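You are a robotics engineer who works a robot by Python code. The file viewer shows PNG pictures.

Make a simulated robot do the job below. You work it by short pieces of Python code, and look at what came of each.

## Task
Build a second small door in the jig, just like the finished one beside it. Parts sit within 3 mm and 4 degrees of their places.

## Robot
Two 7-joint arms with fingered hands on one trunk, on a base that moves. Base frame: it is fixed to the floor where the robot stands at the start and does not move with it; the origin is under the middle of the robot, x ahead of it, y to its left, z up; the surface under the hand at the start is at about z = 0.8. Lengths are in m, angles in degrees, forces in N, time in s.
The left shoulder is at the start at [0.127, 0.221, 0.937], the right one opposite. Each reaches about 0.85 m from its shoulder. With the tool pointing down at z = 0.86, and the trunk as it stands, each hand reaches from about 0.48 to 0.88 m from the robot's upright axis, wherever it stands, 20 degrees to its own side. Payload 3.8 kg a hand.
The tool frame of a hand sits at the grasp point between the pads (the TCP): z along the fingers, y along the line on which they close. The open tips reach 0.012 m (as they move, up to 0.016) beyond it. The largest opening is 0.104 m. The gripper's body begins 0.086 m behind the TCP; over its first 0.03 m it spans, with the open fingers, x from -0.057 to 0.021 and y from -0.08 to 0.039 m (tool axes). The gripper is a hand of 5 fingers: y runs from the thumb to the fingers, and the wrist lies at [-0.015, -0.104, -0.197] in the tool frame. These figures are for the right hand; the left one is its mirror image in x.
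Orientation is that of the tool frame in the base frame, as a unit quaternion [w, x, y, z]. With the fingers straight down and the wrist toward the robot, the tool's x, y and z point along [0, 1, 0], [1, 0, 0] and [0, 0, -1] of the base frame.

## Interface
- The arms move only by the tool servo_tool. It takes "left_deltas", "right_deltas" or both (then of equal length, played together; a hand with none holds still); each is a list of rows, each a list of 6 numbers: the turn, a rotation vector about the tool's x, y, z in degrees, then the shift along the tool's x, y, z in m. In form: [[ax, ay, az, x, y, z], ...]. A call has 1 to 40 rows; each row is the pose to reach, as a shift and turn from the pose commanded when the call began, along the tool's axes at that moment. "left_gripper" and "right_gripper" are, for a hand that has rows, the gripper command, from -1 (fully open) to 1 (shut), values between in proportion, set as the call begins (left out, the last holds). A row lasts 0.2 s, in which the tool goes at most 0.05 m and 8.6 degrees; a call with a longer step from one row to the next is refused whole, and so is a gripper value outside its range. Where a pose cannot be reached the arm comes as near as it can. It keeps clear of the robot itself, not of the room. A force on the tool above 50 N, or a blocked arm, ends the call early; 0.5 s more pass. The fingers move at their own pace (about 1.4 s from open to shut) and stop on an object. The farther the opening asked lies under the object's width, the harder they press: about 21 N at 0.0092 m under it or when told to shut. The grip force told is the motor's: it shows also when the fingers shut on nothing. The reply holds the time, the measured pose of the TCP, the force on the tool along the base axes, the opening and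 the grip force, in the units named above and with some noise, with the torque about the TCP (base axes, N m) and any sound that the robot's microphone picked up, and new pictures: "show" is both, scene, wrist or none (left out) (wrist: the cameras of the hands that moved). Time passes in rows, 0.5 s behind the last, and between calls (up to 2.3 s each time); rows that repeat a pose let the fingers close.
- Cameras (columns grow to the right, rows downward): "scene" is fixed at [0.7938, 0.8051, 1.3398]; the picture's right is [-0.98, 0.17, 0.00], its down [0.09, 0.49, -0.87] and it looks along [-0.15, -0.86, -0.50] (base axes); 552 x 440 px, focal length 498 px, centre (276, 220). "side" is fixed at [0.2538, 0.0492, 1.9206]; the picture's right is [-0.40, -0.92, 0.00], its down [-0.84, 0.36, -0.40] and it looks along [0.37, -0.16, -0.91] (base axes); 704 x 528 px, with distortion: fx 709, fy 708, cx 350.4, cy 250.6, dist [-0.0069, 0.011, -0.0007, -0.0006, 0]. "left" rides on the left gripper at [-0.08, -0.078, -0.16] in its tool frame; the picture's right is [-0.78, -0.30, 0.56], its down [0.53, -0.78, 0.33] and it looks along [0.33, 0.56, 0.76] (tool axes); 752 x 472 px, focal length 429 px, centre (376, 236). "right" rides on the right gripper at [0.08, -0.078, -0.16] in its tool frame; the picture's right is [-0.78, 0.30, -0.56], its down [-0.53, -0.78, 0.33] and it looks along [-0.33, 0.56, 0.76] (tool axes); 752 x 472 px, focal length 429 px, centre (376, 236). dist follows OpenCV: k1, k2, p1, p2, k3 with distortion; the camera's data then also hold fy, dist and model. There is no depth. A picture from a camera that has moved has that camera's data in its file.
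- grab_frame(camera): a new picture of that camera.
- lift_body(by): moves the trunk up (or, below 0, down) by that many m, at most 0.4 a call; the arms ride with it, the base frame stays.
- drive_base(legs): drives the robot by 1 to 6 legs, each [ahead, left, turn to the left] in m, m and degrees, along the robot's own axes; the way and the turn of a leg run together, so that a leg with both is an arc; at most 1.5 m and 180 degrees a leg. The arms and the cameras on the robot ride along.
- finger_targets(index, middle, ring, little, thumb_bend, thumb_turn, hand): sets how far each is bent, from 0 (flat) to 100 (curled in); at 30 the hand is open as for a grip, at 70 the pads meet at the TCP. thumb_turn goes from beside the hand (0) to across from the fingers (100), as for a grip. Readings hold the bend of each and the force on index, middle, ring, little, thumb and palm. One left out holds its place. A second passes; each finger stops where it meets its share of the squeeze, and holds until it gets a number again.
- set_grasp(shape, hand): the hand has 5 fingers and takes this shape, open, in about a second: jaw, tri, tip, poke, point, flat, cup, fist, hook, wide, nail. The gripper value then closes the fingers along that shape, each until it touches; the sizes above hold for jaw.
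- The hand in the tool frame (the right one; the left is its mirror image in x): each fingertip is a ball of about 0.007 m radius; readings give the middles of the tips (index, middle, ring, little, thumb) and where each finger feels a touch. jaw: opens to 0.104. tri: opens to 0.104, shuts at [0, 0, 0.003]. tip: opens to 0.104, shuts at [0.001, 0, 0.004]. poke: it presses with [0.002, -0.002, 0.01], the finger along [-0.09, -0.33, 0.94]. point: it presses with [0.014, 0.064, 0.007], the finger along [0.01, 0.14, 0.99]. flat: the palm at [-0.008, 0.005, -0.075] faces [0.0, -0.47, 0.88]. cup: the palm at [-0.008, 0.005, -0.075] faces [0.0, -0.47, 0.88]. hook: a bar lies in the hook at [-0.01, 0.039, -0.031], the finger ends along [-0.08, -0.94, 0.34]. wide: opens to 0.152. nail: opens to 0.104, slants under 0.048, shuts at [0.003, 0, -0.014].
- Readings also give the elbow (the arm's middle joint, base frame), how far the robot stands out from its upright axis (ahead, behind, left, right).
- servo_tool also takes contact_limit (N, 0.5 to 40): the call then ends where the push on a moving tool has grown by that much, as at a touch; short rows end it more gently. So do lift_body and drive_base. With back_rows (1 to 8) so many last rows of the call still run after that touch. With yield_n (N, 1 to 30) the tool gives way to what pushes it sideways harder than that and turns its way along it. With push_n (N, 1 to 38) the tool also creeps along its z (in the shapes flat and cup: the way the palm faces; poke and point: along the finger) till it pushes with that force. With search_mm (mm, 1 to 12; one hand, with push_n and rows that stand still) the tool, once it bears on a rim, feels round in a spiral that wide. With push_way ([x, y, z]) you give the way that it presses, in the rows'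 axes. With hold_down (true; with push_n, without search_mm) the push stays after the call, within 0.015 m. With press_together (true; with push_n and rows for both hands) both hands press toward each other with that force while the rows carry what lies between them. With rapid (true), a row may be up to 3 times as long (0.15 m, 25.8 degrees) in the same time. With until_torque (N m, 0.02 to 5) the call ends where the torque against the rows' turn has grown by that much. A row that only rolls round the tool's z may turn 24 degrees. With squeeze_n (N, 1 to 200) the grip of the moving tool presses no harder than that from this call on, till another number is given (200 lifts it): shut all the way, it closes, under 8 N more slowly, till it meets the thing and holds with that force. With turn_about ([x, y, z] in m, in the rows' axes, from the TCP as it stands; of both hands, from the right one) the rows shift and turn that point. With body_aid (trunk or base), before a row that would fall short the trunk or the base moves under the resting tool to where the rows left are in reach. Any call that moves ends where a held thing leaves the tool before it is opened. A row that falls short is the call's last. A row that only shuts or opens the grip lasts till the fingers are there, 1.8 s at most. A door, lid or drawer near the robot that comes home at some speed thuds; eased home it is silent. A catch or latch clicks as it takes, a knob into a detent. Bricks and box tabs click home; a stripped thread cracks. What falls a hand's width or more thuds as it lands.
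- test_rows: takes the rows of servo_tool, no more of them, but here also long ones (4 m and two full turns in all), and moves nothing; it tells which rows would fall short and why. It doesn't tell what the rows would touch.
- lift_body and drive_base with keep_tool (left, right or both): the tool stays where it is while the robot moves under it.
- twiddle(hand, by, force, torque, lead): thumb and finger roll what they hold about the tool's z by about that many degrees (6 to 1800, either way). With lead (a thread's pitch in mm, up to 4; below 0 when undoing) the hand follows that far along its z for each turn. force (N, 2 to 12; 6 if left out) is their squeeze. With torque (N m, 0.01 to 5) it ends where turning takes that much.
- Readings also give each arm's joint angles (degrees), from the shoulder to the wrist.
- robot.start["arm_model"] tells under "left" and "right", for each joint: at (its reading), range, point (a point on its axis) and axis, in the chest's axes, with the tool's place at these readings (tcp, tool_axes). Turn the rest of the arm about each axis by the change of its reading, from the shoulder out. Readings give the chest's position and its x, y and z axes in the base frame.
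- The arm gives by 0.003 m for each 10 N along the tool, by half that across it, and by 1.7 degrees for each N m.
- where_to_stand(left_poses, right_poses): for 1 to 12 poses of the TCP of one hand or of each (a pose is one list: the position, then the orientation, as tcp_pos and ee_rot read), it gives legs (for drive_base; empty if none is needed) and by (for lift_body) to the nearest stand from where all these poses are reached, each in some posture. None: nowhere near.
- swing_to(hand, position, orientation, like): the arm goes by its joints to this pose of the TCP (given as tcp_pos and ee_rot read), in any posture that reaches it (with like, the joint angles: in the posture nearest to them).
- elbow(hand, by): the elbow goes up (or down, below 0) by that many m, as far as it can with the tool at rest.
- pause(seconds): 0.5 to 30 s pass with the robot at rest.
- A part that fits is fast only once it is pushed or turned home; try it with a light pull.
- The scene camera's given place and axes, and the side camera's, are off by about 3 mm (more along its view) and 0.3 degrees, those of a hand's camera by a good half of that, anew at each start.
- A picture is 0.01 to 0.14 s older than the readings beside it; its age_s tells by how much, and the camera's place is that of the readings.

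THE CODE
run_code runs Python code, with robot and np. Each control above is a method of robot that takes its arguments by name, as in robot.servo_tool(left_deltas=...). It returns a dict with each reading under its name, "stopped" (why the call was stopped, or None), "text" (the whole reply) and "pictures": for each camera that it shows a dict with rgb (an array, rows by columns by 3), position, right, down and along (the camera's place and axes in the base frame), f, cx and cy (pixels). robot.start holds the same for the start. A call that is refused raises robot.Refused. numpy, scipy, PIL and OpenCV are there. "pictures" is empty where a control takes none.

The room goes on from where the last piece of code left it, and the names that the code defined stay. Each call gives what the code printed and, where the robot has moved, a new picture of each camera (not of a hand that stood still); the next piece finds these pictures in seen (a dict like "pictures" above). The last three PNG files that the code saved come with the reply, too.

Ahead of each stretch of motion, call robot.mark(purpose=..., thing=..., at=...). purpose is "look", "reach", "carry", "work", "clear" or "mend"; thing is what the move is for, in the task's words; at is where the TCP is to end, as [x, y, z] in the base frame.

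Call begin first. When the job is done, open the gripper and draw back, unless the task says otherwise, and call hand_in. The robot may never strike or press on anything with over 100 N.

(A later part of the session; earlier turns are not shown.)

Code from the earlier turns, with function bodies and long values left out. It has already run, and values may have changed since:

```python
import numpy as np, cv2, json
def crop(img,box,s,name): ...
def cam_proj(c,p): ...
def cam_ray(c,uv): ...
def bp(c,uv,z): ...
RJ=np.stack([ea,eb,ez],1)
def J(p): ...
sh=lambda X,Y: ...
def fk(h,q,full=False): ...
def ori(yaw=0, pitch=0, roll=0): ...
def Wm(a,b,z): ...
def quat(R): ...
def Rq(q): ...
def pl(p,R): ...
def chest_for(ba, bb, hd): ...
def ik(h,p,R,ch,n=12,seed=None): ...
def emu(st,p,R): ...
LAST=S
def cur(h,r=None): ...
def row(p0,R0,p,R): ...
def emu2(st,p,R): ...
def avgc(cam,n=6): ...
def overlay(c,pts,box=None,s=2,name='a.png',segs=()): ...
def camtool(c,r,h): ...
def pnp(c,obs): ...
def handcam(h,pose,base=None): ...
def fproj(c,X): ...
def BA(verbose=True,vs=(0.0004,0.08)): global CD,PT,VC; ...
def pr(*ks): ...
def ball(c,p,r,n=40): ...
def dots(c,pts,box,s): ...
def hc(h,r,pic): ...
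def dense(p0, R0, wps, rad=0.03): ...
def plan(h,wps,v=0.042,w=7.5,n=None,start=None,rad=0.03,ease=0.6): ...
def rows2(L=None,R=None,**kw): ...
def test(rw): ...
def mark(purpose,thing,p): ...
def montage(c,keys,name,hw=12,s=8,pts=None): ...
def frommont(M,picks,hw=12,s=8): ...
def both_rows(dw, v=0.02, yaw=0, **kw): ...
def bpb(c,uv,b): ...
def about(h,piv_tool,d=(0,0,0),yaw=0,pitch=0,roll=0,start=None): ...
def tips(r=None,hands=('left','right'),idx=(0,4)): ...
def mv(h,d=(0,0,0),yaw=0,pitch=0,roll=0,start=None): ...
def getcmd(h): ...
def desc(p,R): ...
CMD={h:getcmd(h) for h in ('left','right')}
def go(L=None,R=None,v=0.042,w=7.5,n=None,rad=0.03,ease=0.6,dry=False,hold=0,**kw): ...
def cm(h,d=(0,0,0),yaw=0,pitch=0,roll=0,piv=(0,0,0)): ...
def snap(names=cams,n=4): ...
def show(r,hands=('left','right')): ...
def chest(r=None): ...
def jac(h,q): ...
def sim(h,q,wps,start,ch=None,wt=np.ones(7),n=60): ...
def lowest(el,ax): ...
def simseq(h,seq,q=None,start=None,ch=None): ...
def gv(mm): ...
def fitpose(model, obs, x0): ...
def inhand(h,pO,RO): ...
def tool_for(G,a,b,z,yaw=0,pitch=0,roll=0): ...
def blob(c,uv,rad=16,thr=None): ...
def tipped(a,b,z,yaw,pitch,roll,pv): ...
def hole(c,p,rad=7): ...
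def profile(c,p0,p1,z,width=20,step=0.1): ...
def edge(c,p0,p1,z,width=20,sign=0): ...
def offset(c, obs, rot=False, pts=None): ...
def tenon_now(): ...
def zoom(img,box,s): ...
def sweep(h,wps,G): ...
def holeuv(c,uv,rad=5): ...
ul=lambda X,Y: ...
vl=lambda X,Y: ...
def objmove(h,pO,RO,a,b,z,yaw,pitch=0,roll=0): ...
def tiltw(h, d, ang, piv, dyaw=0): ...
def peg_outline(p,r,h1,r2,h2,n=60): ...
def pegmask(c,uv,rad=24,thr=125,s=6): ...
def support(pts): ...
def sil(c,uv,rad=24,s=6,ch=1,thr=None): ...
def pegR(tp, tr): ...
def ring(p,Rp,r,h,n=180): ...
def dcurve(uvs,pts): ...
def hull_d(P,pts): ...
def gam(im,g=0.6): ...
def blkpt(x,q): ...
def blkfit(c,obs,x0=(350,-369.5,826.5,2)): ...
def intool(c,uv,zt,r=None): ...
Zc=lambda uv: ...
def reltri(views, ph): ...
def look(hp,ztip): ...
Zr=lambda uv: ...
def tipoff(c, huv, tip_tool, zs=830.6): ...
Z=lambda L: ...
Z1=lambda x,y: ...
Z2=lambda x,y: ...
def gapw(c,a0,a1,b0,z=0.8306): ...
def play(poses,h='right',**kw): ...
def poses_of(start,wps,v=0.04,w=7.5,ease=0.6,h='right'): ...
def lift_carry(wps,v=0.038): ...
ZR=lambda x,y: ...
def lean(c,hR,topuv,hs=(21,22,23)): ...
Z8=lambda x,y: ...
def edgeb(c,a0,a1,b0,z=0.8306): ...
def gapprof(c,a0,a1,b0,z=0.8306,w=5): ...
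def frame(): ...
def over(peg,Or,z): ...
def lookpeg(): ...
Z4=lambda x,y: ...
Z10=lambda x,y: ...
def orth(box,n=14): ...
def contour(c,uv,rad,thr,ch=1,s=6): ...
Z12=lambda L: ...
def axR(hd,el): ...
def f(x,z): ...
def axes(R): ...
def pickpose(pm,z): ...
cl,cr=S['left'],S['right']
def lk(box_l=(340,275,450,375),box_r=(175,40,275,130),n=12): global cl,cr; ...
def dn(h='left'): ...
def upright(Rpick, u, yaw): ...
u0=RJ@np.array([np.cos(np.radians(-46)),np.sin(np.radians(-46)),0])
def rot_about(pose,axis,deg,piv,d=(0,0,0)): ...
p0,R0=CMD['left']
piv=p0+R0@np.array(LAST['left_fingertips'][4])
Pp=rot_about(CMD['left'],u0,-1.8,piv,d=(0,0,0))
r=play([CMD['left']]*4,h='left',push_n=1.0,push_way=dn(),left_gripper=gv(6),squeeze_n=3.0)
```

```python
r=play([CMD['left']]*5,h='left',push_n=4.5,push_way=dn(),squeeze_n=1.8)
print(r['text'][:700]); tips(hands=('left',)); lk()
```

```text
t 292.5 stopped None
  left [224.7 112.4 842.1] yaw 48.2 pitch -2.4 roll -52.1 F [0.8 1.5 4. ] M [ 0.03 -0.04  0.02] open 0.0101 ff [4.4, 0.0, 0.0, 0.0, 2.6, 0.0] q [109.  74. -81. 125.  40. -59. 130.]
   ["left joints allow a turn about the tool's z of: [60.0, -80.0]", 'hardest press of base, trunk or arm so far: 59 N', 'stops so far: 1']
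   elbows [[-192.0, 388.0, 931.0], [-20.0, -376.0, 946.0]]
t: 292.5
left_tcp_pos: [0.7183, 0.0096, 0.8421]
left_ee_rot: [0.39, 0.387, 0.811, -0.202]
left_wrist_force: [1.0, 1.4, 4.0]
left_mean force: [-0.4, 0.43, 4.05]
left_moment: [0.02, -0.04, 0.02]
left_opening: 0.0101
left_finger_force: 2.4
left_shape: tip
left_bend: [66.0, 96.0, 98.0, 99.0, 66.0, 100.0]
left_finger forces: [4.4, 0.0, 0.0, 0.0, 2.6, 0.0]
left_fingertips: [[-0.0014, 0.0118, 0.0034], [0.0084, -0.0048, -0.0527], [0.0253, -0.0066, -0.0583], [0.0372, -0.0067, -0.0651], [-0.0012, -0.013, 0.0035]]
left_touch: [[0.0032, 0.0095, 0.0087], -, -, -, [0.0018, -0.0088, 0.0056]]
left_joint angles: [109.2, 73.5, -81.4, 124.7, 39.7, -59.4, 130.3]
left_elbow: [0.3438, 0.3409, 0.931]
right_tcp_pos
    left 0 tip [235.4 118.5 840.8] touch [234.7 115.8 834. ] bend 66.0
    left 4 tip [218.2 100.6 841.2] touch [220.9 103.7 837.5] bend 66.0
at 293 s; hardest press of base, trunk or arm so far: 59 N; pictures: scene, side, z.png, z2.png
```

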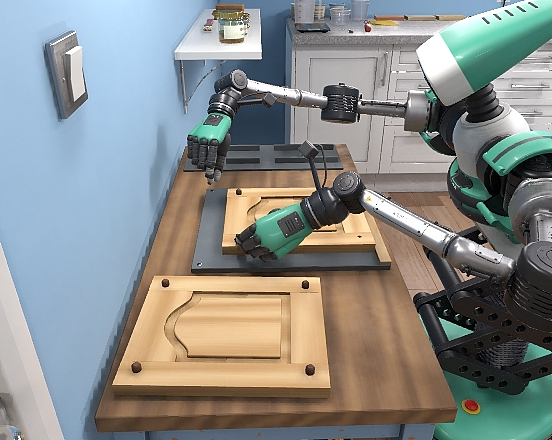

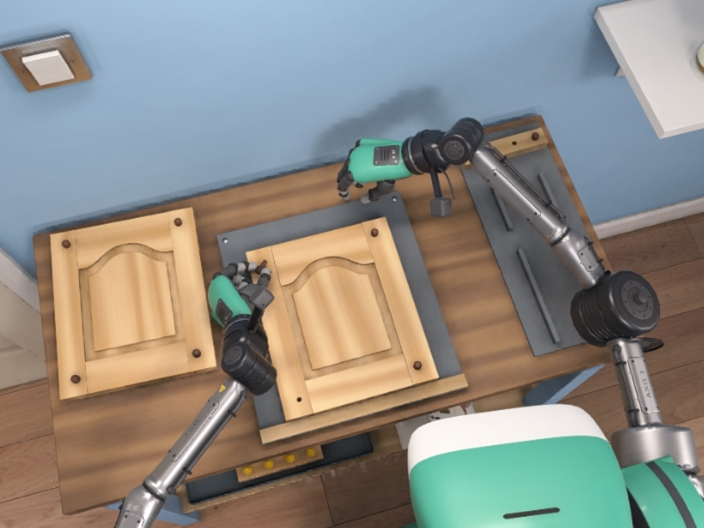

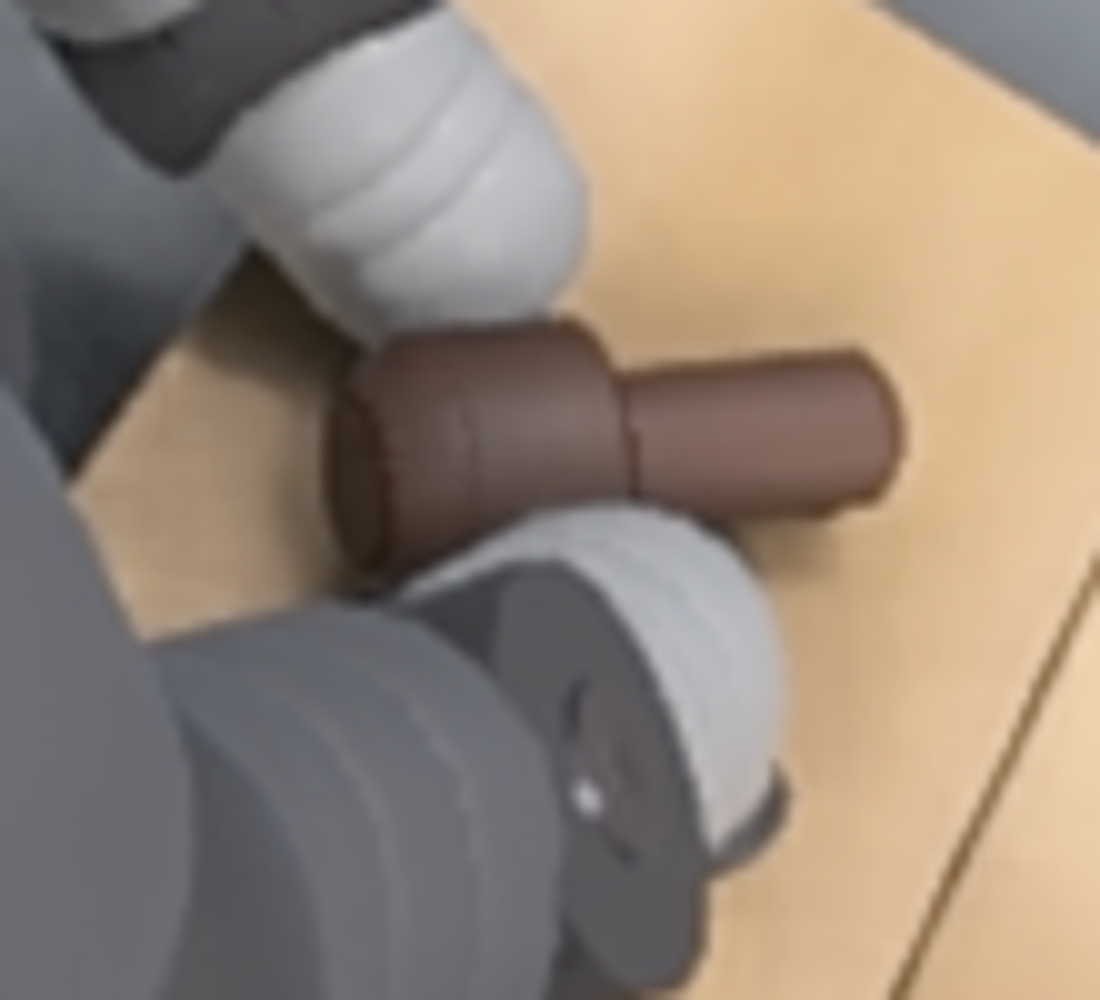

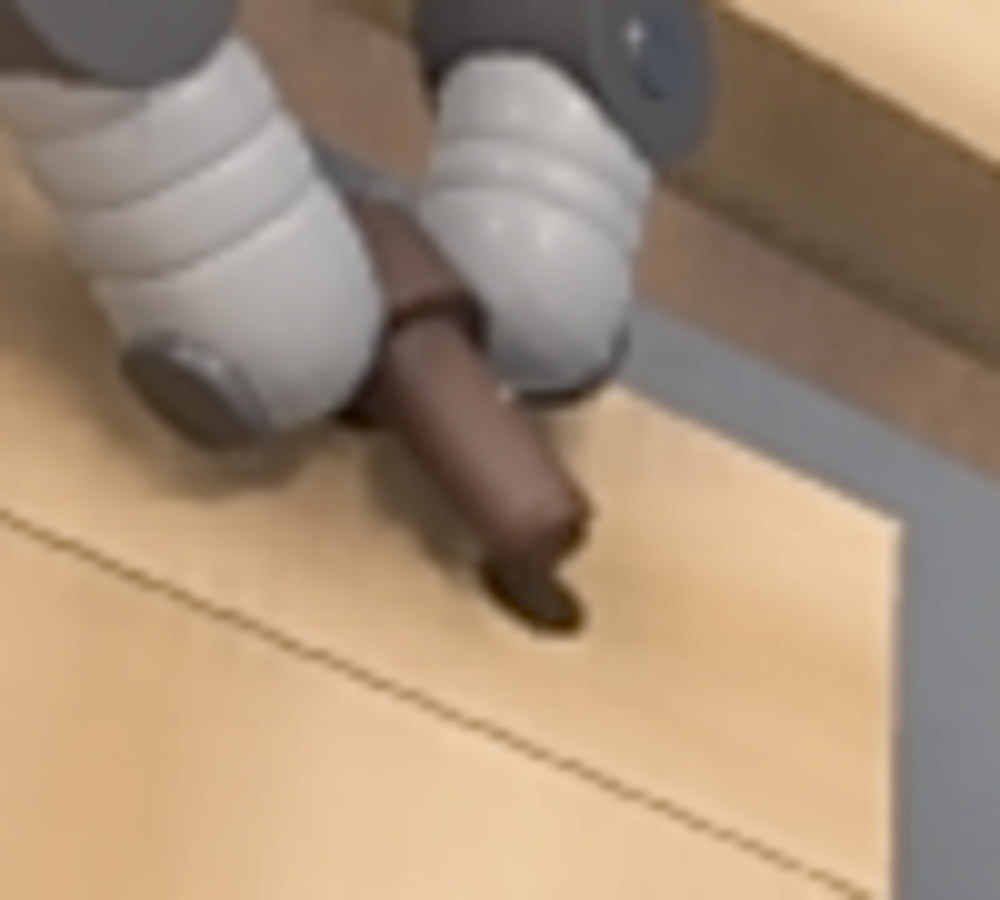

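```python
p,R=cur('left')
e0=bp(cl,(340+35.8,275+48.3),0.8378); e1=bp(cl,(340+86.5,275+42.8),0.8378)
u0=(e1-e0)/np.linalg.norm(e1-e0); uj=RJ.T@u0
print('heading',np.degrees(np.arctan2(uj[1],uj[0])),'len',np.linalg.norm(e1-e0)*1000,'top',np.round(J(e0)*1000,1),'end',np.round(J(e1)*1000,1))
END=R.T@(e1-p); TOP=R.T@(e0-p); print('tool end',np.round(END*1000,1),'top',np.round(TOP*1000,1))
OU=upright(R,u0,-48)
PU=(Wm(239,96,838)-OU@END,OU); print(desc(*PU))
p0,R0=CMD['left']; print(desc(p0,R0))
up=[(p0+[0,0,z/1000],R0) for z in (1.5,5,11)]
rest=poses_of(up[-1],[(p0+[0,0,0.024],R0,0.008),(PU[0]+[0,0,0.008],OU,0.004),PU],v=0.02,w=8.2,ease=0.4,h='left')
ps=up+rest
for q,Rr in ps: print(np.round(J(q+Rr@END)*1000,1),np.round(J(q+Rr@TOP)*1000,1),desc(q,Rr))
print(robot.test_rows(left_deltas=[row(*CMD['left'],*x) for x in ps])['text'].split('\n')[0])
```

```text
heading -46.60986010347687 len 25.479777712528822 top [221.8 113.3 837.8] end [239.3  94.8 837.8]
tool end [-10.5  -2.5  20.6] top [ 5.1 -1.3  0.5]
[236.7  92.1 860.8] yaw -45.77 pitch 3.63 roll 37.79
[222.9 111.8 838.7] yaw 48.87 pitch -3.15 roll -51.88
[237.5  94.2 835.8] [219.9 112.7 835.9] [222.9 111.8 840.2] yaw 48.87 pitch -3.15 roll -51.88
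[237.5  94.2 839.3] [219.9 112.7 839.4] [222.9 111.8 843.7] yaw 48.87 pitch -3.15 roll -51.88
[237.5  94.2 845.3] [219.9 112.7 845.4] [222.9 111.8 849.7] yaw 48.87 pitch -3.15 roll -51.88
[238.   93.5 855.6] [220.4 112.  855.7] [223.4 111.1 860. ] yaw 48.87 pitch -3.15 roll -51.88
[238.4  91.7 857.1] [221.5 110.8 858. ] [224.5 109.6 862.3] yaw 44.08 pitch 0.31 roll -50.02
[237.7  90.9 856.1] [222.  110.8 858.6] [224.8 109.1 862.7] yaw 36.70 pitch 5.40 roll -46.47
[236.9  90.2 855. ] [222.6 110.8 859.2] [225.2 108.5 863.2] yaw 30.14 pitch 9.56 roll -42.47
[236.2  89.5 853.8] [223.3 110.6 859.9] [225.7 107.8 863.6] yaw 23.95 pitch 13.10 roll -37.84
[235.6  89.  852.5] [224.1 110.2 860.6] [226.3 106.9 864.1] yaw 18.15 pitch 15.95 roll -32.66
[235.1  88.6 851.1] [225.1 109.7 861.4] [227.1 105.8 864.5] yaw 12.73 pitch 18.14 roll -27.05
[234.7  88.3 849.8] [226.3 108.9 862.2] [227.9 104.6 864.9] yaw 7.62 pitch 19.69 roll -21.09
[234.4  88.3 848.5] [227.6 108.  863.1] [228.8 103.4 865.3] yaw 2.76 pitch 20.65 roll -14.92
[234.3  88.5 847.3] [228.8 107.1 864. ] [229.7 102.1 865.7] yaw -1.93 pitch 21.06 roll -8.63
[234.2  89.  846.4] [230.1 106.  864.9] [230.6 100.9 866.1] yaw -6.53 pitch 20.95 roll -2.32
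[234.4  89.7 845.6] [231.4 104.8 865.9] [231.4  99.6 866.5] yaw -11.10 pitch 20.34 roll 3.89
[234.7  90.6 845.1] [232.7 103.6 866.8] [232.3  98.4 866.8] yaw -15.70 pitch 19.25 roll 9.91
[235.1  91.5 844.7] [233.9 102.4 867.8] [233.1  97.2 867.2] yaw -20.38 pitch 17.70 roll 15.64
[235.7  92.5 844.7] [235.1 101.1 868.6] [233.9  96.  867.6] yaw -25.15 pitch 15.70 roll 20.99
[236.4  93.5 844.7] [236.2  99.8 869.4] [234.7  95.  867.9] yaw -30.02 pitch 13.29 roll 25.88
[237.   94.6 844.8] [237.   98.8 870. ] [235.2  94.3 868. ] yaw -34.96 pitch 10.53 roll 30.22
[237.5  95.9 844.9] [237.6  98.1 870.3] [235.5  93.8 868. ] yaw -39.88 pitch 7.52 roll 33.98
[238.   97.1 845. ] [238.   97.4 870.5] [235.8  93.4 867.9] yaw -44.74 pitch 4.33 roll 37.17
[239.  96. 838.] [239.   96.  863.5] [236.7  92.1 860.8] yaw -45.77 pitch 3.63 roll 37.79
every row is in reach
at 293 s; hardest press of base, trunk or arm so far: 59 N; pictures: scene, side
```

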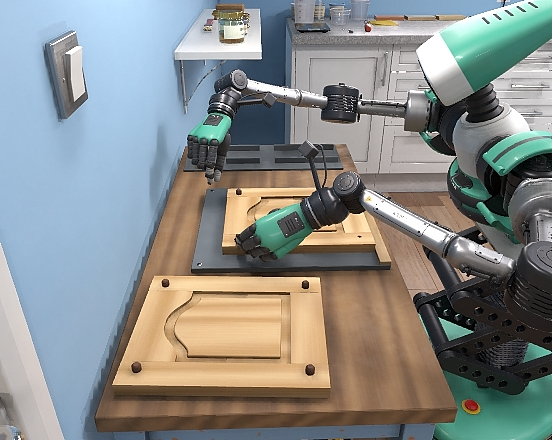

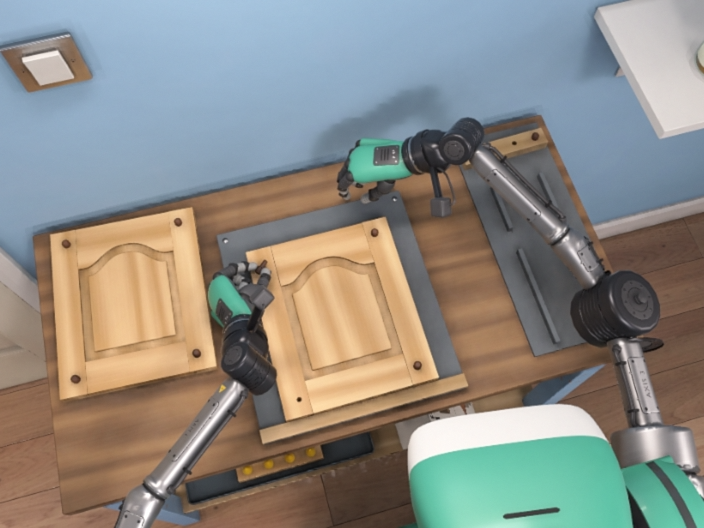

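```python
mark('mend','toppled peg',PU[0])
r=play(ps,h='left',squeeze_n=1.5)
print(r['text'][:700]); tips(hands=('left',)); lk(box_l=(340,275,450,375),box_r=(175,30,275,130),n=8)
cs=snap(('scene',),10)['scene']; u=cam_proj(cs,Wm(239,96,845))[0].astype(int); print('scene origin',u-18)
crop(cs['rgb'],(u[0]-18,u[1]-18,u[0]+18,u[1]+18),24,'z3.png')
```

```text
t 297.6 stopped None
  left [237.6  91.8 861. ] yaw -45.9 pitch 3.6 roll 37.7 F [ 1.  -0.1  0.2] M [ 0.03  0.   -0.01] open 0.0079 ff [1.2, 0.0, 0.0, 0.1, 1.2, 0.0] q [126.  58. -89. 112.  60. -61.   3.]
   ["left joints allow a turn about the tool's z of: [180.0, -150.0]", 'hardest press of base, trunk or arm so far: 59 N', 'stops so far: 1']
   elbows [[-128.0, 352.0, 973.0], [-20.0, -376.0, 946.0]]
t: 297.6
left_tcp_pos: [0.7282, -0.0126, 0.861]
left_ee_rot: [-0.072, 0.902, 0.283, 0.316]
left_wrist_force: [1.0, -0.2, 0.2]
left_moment: [0.03, 0.0, -0.01]
left_opening: 0.0079
left_finger_force: 1.4
left_shape: tip
left_bend: [66.0, 95.0, 97.0, 98.0, 67.0, 100.0]
left_finger forces: [1.2, 0.0, 0.0, 0.1, 1.2, 0.0]
left_fingertips: [[-0.0014, 0.0123, 0.0042], [0.0092, -0.0046, -0.0511], [0.0252, -0.0066, -0.0572], [0.0364, -0.0088, -0.0652], [0.0006, -0.0133, 0.0031]]
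left_touch: [[0.0016, 0.0058, 0.0053], -, -, -, [0.0007, -0.006, 0.0054]]
left_joint angles: [126.0, 58.5, -89.3, 112.4, 59.6, -60.9, 2.9]
left_elbow: [0.4023, 0.2964, 0.9729]
right_tcp_pos: [0.7604, -0.1852, 0.8794]
right_ee_
    left 0 tip [247.   83.5 857.4] touch [244.9  90.4 858.1] bend 66.0
    left 4 tip [230.6 103.2 858.3] touch [236.6  98.7 856.9] bend 67.0
scene origin [217 214]
at 298 s; hardest press of base, trunk or arm so far: 59 N; pictures: scene, left, side, z.png, z2.png, z3.png
```

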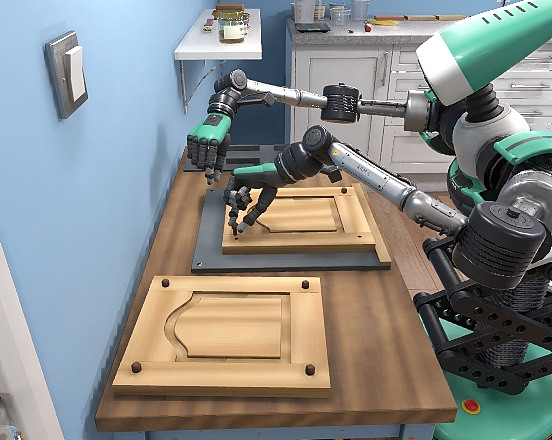

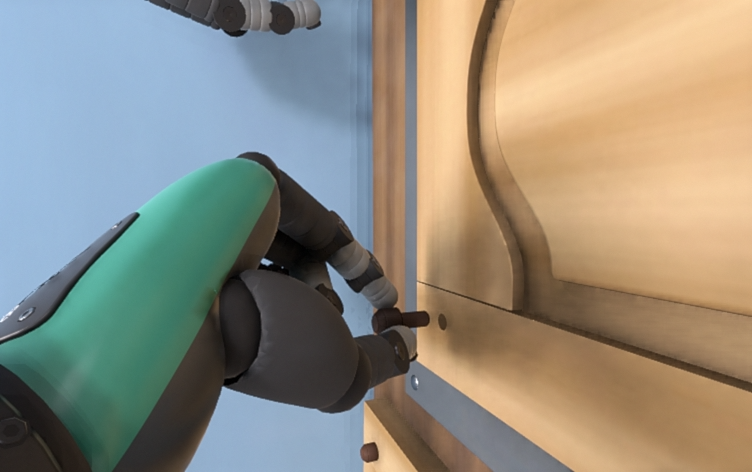

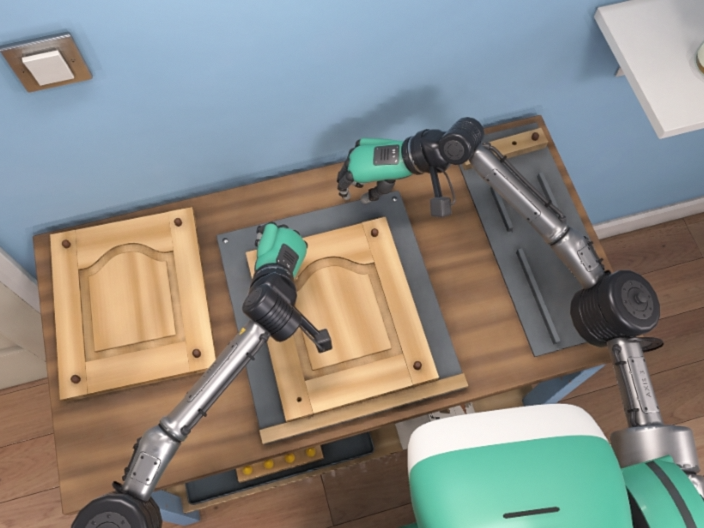

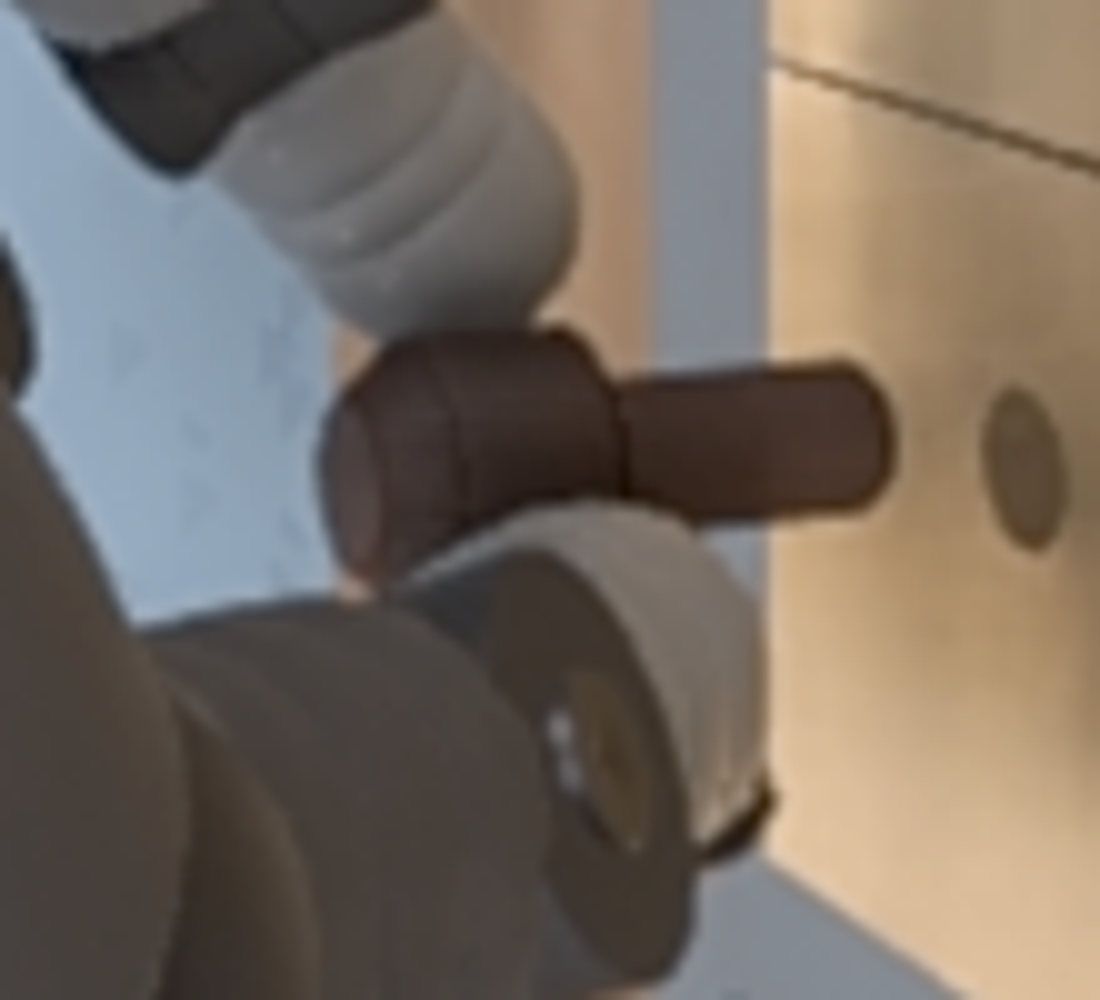

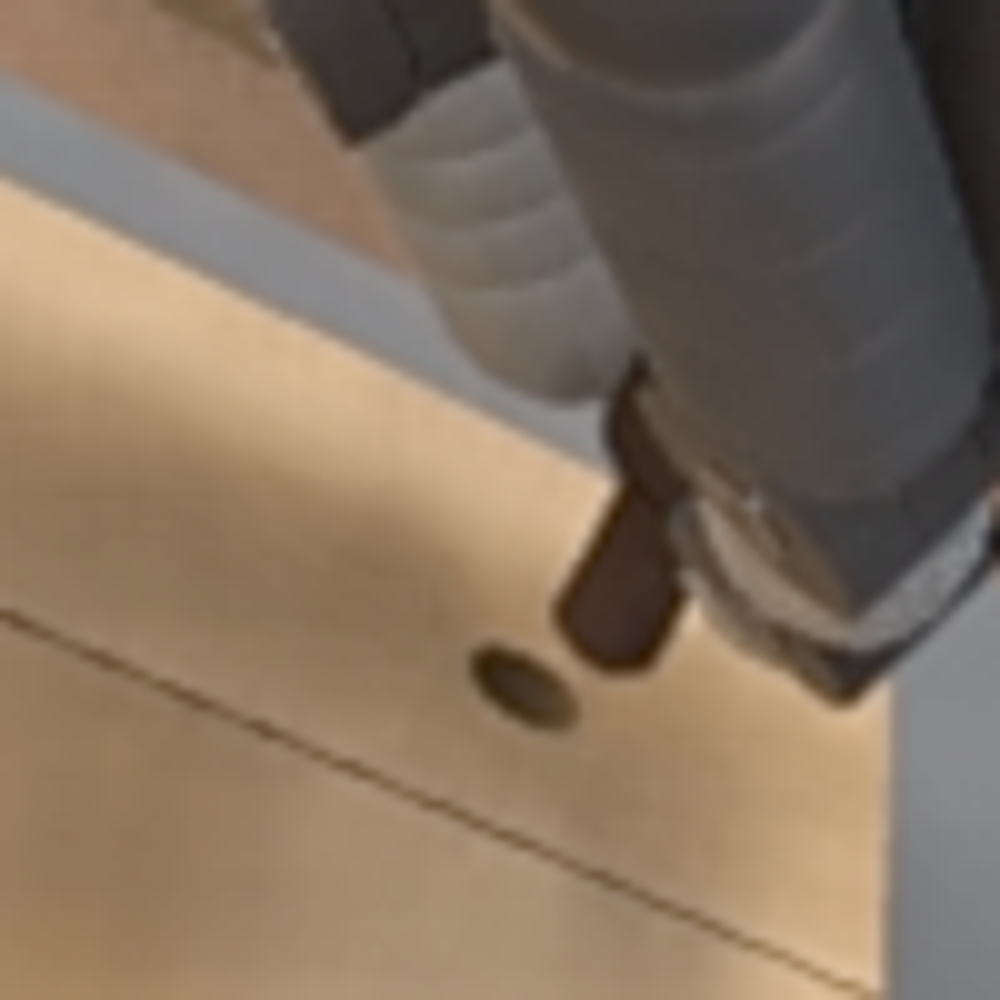

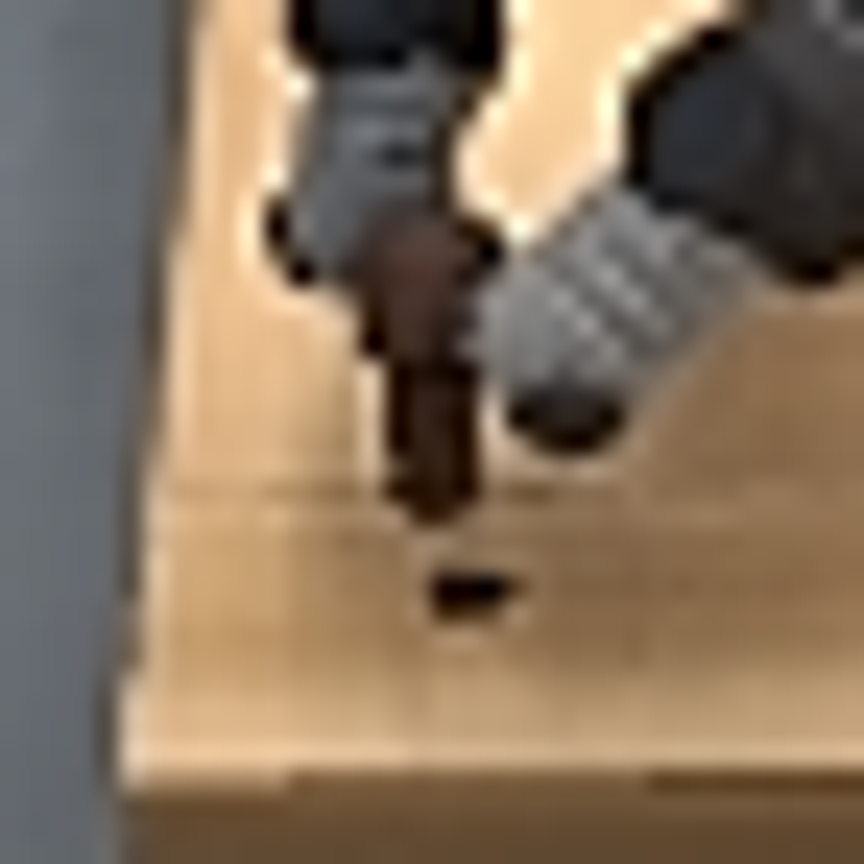

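```python
ph=Wm(239,96.5,831)
V=[(cl,(442.5,321.7),(425.8,318.6),1),(cr,(227.5,98.8),(235.6,93.4),1),(cs,(217+465/24,214+595/24),(217+432/24,214+497/24),0.7)]
x,res=reltri(V,ph); print('end - hole',np.round(x,2),res)
x2,res=reltri(V[:2],ph); print('two cams',np.round(x2,2),res)
print('hole by left',np.round(J(bp(cl,(442.5,321.7),0.831))*1000,2))
p,R=cur('left'); print('end by model',np.round(J(p+R@END)*1000,2))
# lean: plane through each camera holding the shank's axis
def plane(c,a,b): n=np.cross(cam_ray(c,a),cam_ray(c,b)); return n/np.linalg.norm(n)
nl=plane(cl,(375.2,324.0),(425.8,318.6))
nr=plane(cr,(235.6,93.4),(175+(622+705)/20,30+(487+548)/20))
ns=plane(cs,(217+432/24,214+497/24),(217+428/24,214+270/24))
for nm,(a,b) in dict(lr=(nl,nr),ls=(nl,ns)).items():
    d=RJ.T@np.cross(a,b); d/=d[2]; print(nm,'top leans a,b deg',np.round(np.degrees(np.arctan(d[:2])),1))
print(desc(p,R),desc(*CMD['left']))
```

```text
end - hole [ 2.27 -1.67  7.76] [-0.18  0.08 -0.18  0.19  0.05  0.15]
two cams [ 2.28 -1.65  7.75] [-0.16  0.09 -0.17  0.2 ]
hole by left [237.47  97.75 831.  ]
end by model [239.85  95.76 838.18]
lr top leans a,b deg [-3.2 -1. ]
ls top leans a,b deg [-1.3 -0.5]
[237.6  91.8 861. ] yaw -45.95 pitch 3.55 roll 37.70 [236.7  92.1 860.8] yaw -45.77 pitch 3.63 roll 37.79
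at 298 s; hardest press of base, trunk or arm so far: 59 N; pictures: none, as the robot has not moved
```

```python
ps=[cm('left',d=d) for d in [(-1.2,0.9,-2),(-2.1,1.6,-4.2),(-2.3,1.7,-5.4),(-2.3,1.7,-5.8)]]
mark('mend','peg into far left hole',ps[-1][0])
r=play(ps,h='left'); lk(box_l=(340,275,450,375),box_r=(175,30,275,130),n=8)
```

```text
t 298.5 stopped None
  left [235.1  93.2 856.2] yaw -45.7 pitch 3.6 roll 37.7 F [0.1 0.4 0. ] M [ 0.   -0.02  0.07] open 0.0079 ff [1.2, 0.0, 0.1, 0.1, 1.2, 0.1] q [125.  59. -90. 113.  59. -60.   3.]
   ["left joints allow a turn about the tool's z of: [180.0, -150.0]", 'hardest press of base, trunk or arm so far: 59 N', 'stops so far: 1']
   elbows [[-132.0, 355.0, 972.0], [-20.0, -376.0, 946.0]]
at 299 s; hardest press of base, trunk or arm so far: 59 N; pictures: scene, left, side, z.png, z2.png
```

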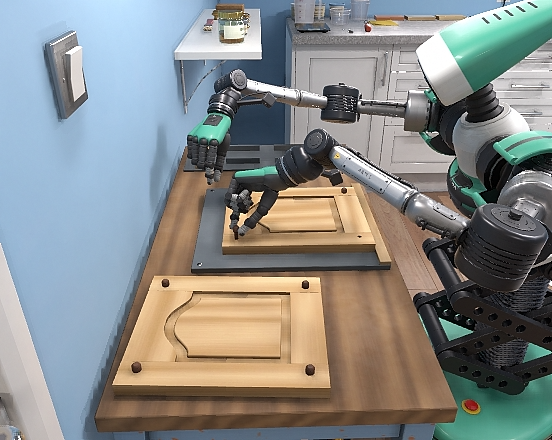

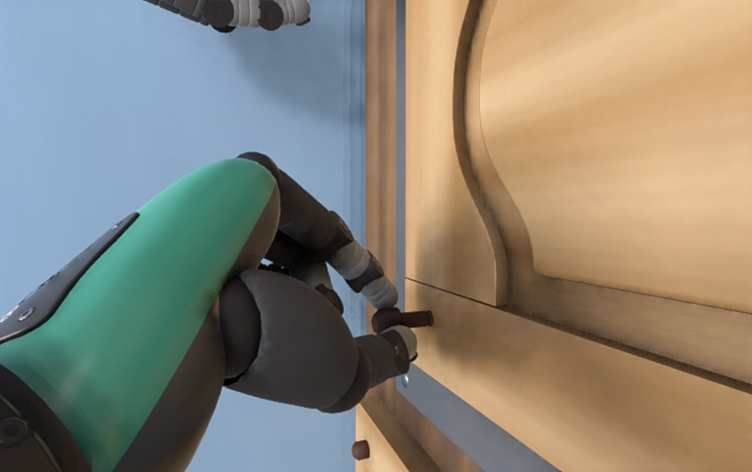

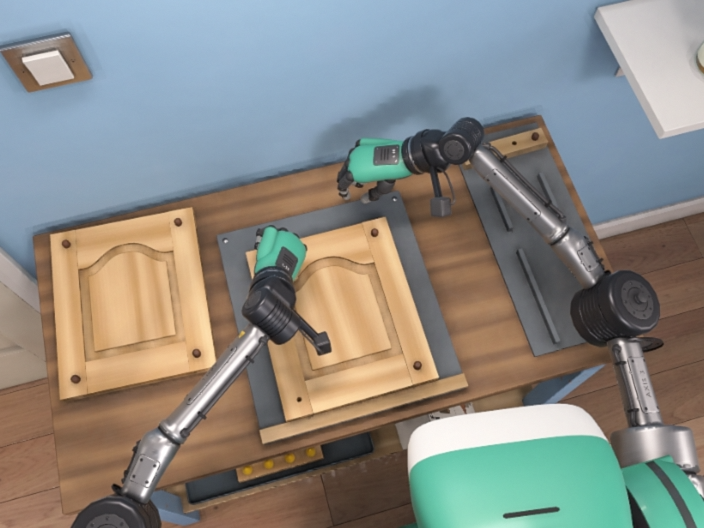

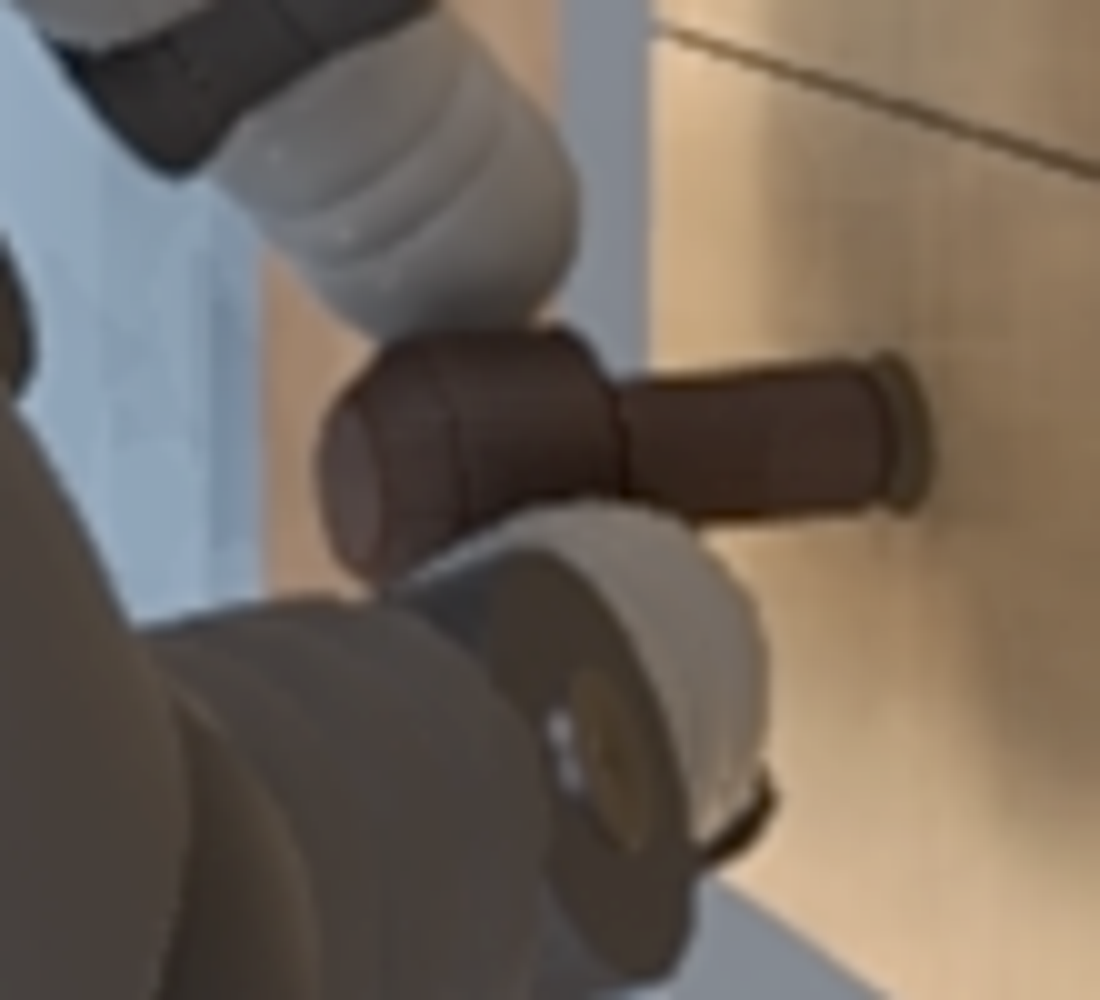

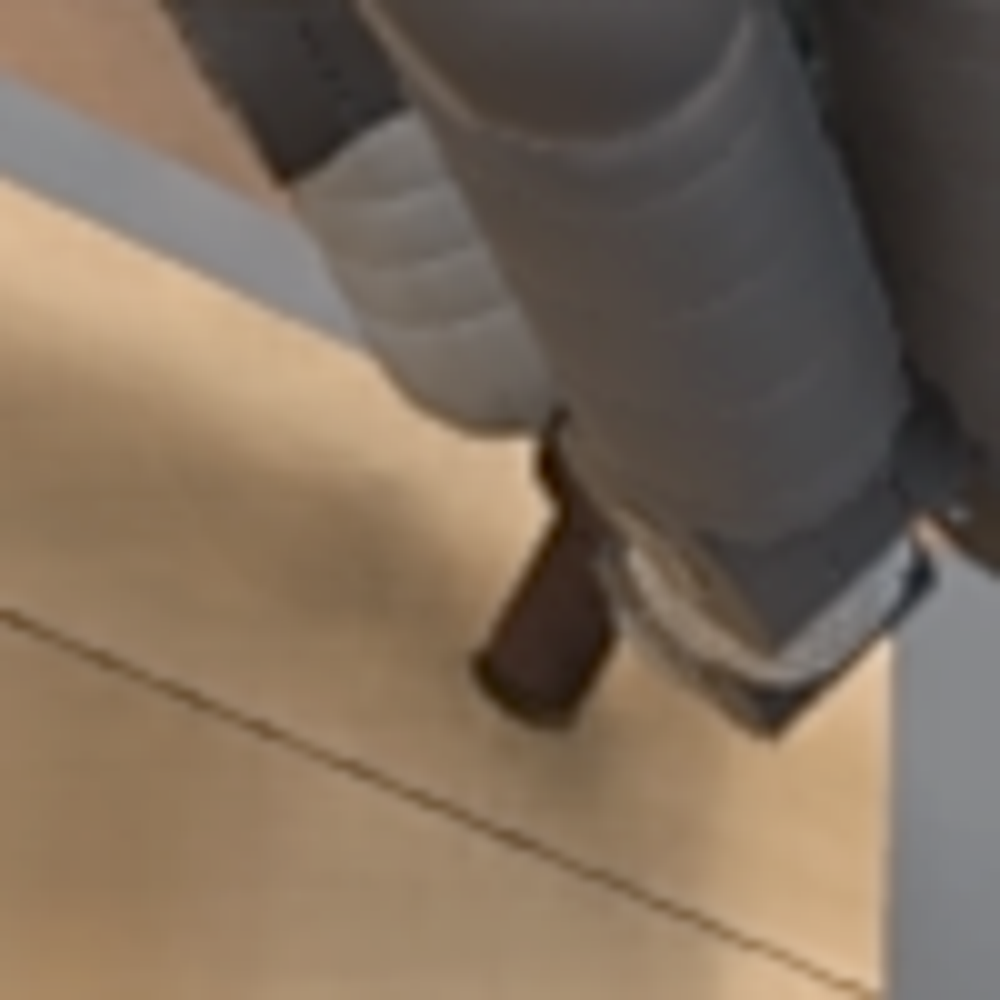

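```python
ps=[cm('left',d=(0,0,-z)) for z in (1,2,3,4,5,6.2)]
mark('mend','peg into far left hole',ps[-1][0])
r=play(ps,h='left',contact_limit=2.5); lk(box_l=(340,275,450,375),box_r=(175,30,275,130),n=8)
```

```text
t 300.3 stopped None
  left [234.4  93.2 848.1] yaw -45.7 pitch 3.6 roll 37.8 F [-0.1  0.7  1.5] M [-0.04 -0.04  0.01] open 0.0078 ff [0.8, 0.0, 0.1, 0.1, 1.0, 0.1] q [125.  59. -91. 113.  58. -60.   4.]
   ["left joints allow a turn about the tool's z of: [180.0, -150.0]", 'hardest press of base, trunk or arm so far: 59 N', 'stops so far: 1']
   elbows [[-132.0, 355.0, 971.0], [-17.0, -376.0, 950.0]]
at 300 s; hardest press of base, trunk or arm so far: 59 N; pictures: scene, left, side, z.png, z2.png
```

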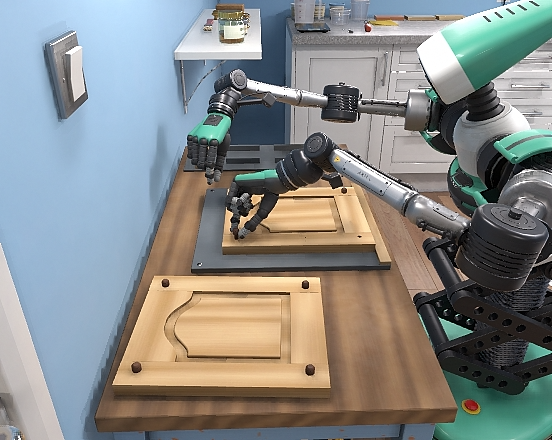

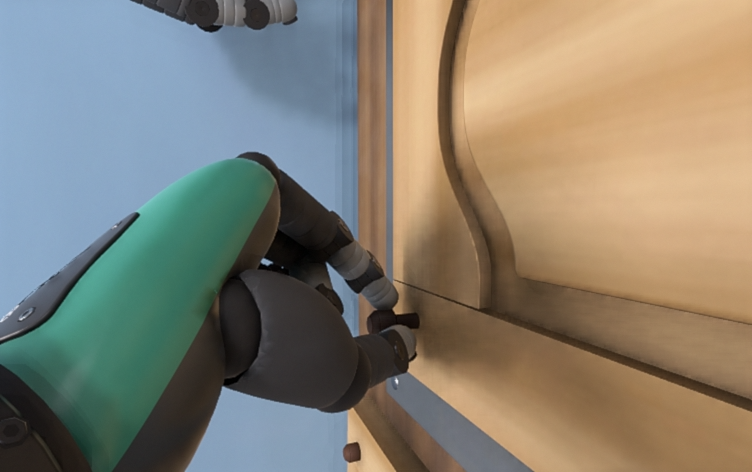

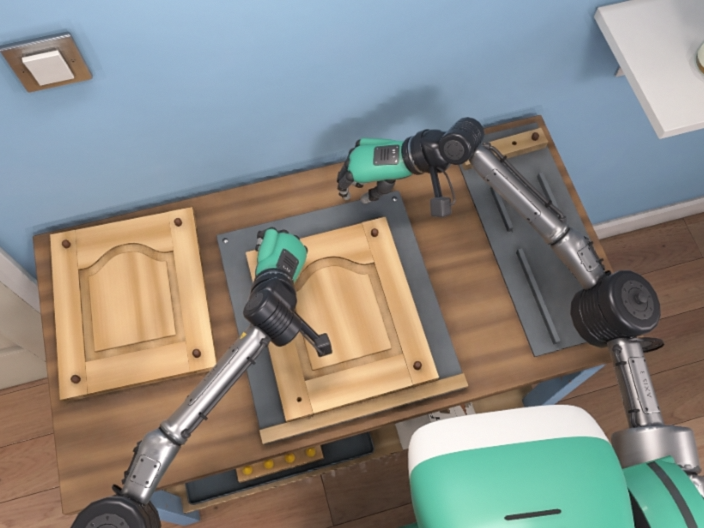

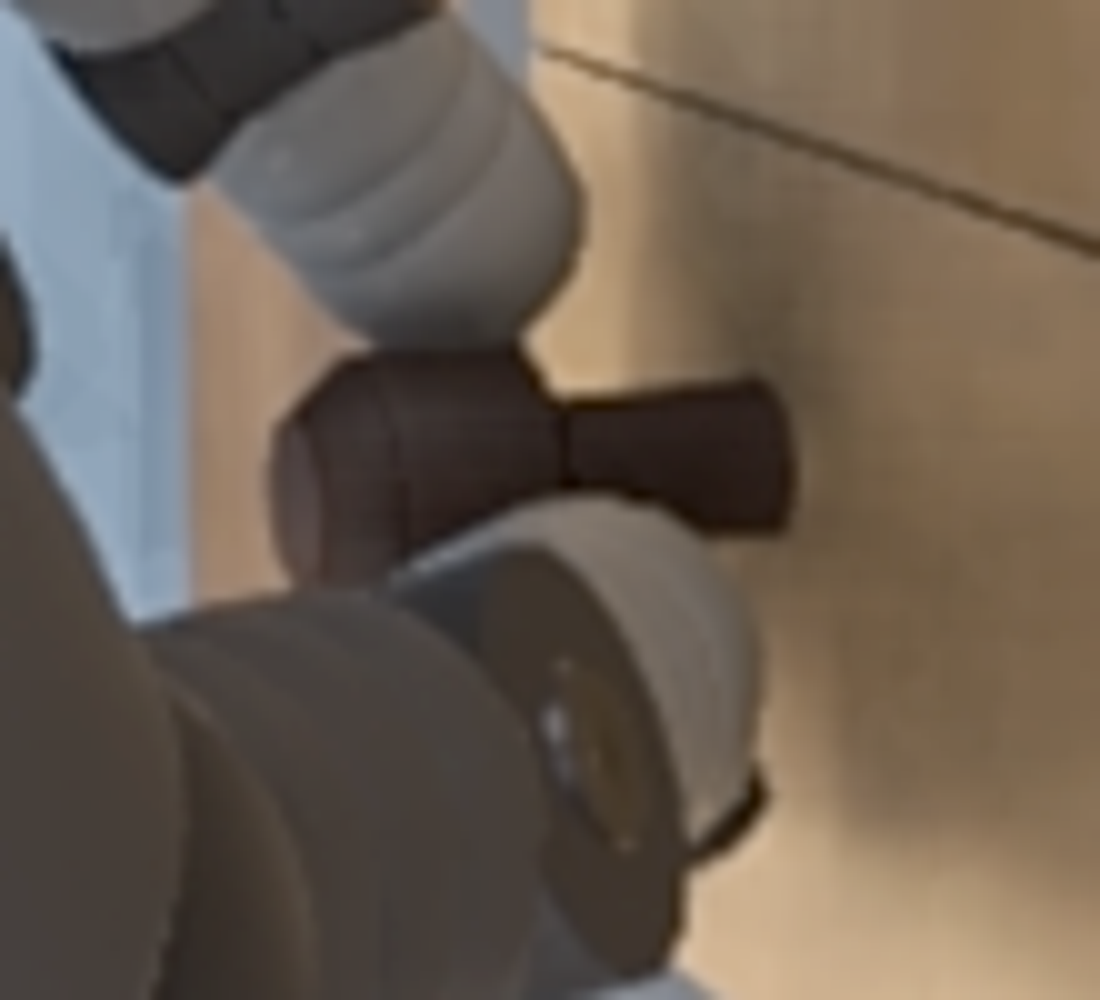

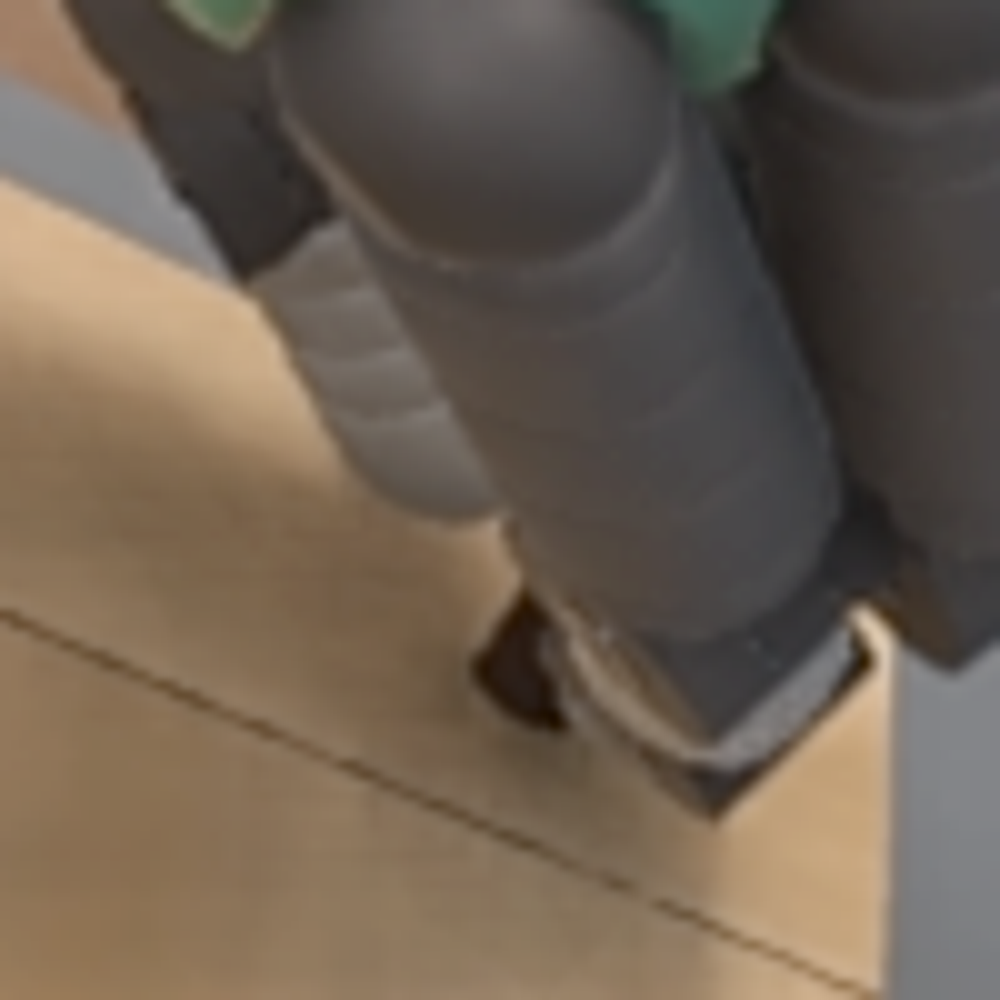

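```python
r=play([CMD['left']]*2,h='left',left_gripper=gv(19),squeeze_n=7); tips(hands=('left',)); lk(box_l=(340,275,450,375),box_r=(175,30,275,130),n=8)
cs=snap(('scene',),10)['scene']; crop(cs['rgb'],(217,214,253,250),24,'z3.png')
```

```text
t 301.6 stopped None
  left [234.7  93.2 848.6] yaw -45.7 pitch 3.6 roll 37.8 F [-0.  -0.5  0.4] M [-0.04 -0.02 -0.01] open 0.0188 ff [0.0, 0.1, 0.0, 0.1, 0.0, 0.0] q [125.  59. -91. 113.  58. -60.   4.]
   ["left joints allow a turn about the tool's z of: [180.0, -150.0]", 'hardest press of base, trunk or arm so far: 59 N', 'stops so far: 1']
   elbows [[-132.0, 355.0, 971.0], [-17.0, -376.0, 950.0]]
    left 0 tip [246.8  82.5 845.6] touch None bend 62.0
    left 4 tip [225.  106.7 845.8] touch None bend 63.0
at 302 s; hardest press of base, trunk or arm so far: 59 N; pictures: scene, left, side, z.png, z2.png, z3.png
```

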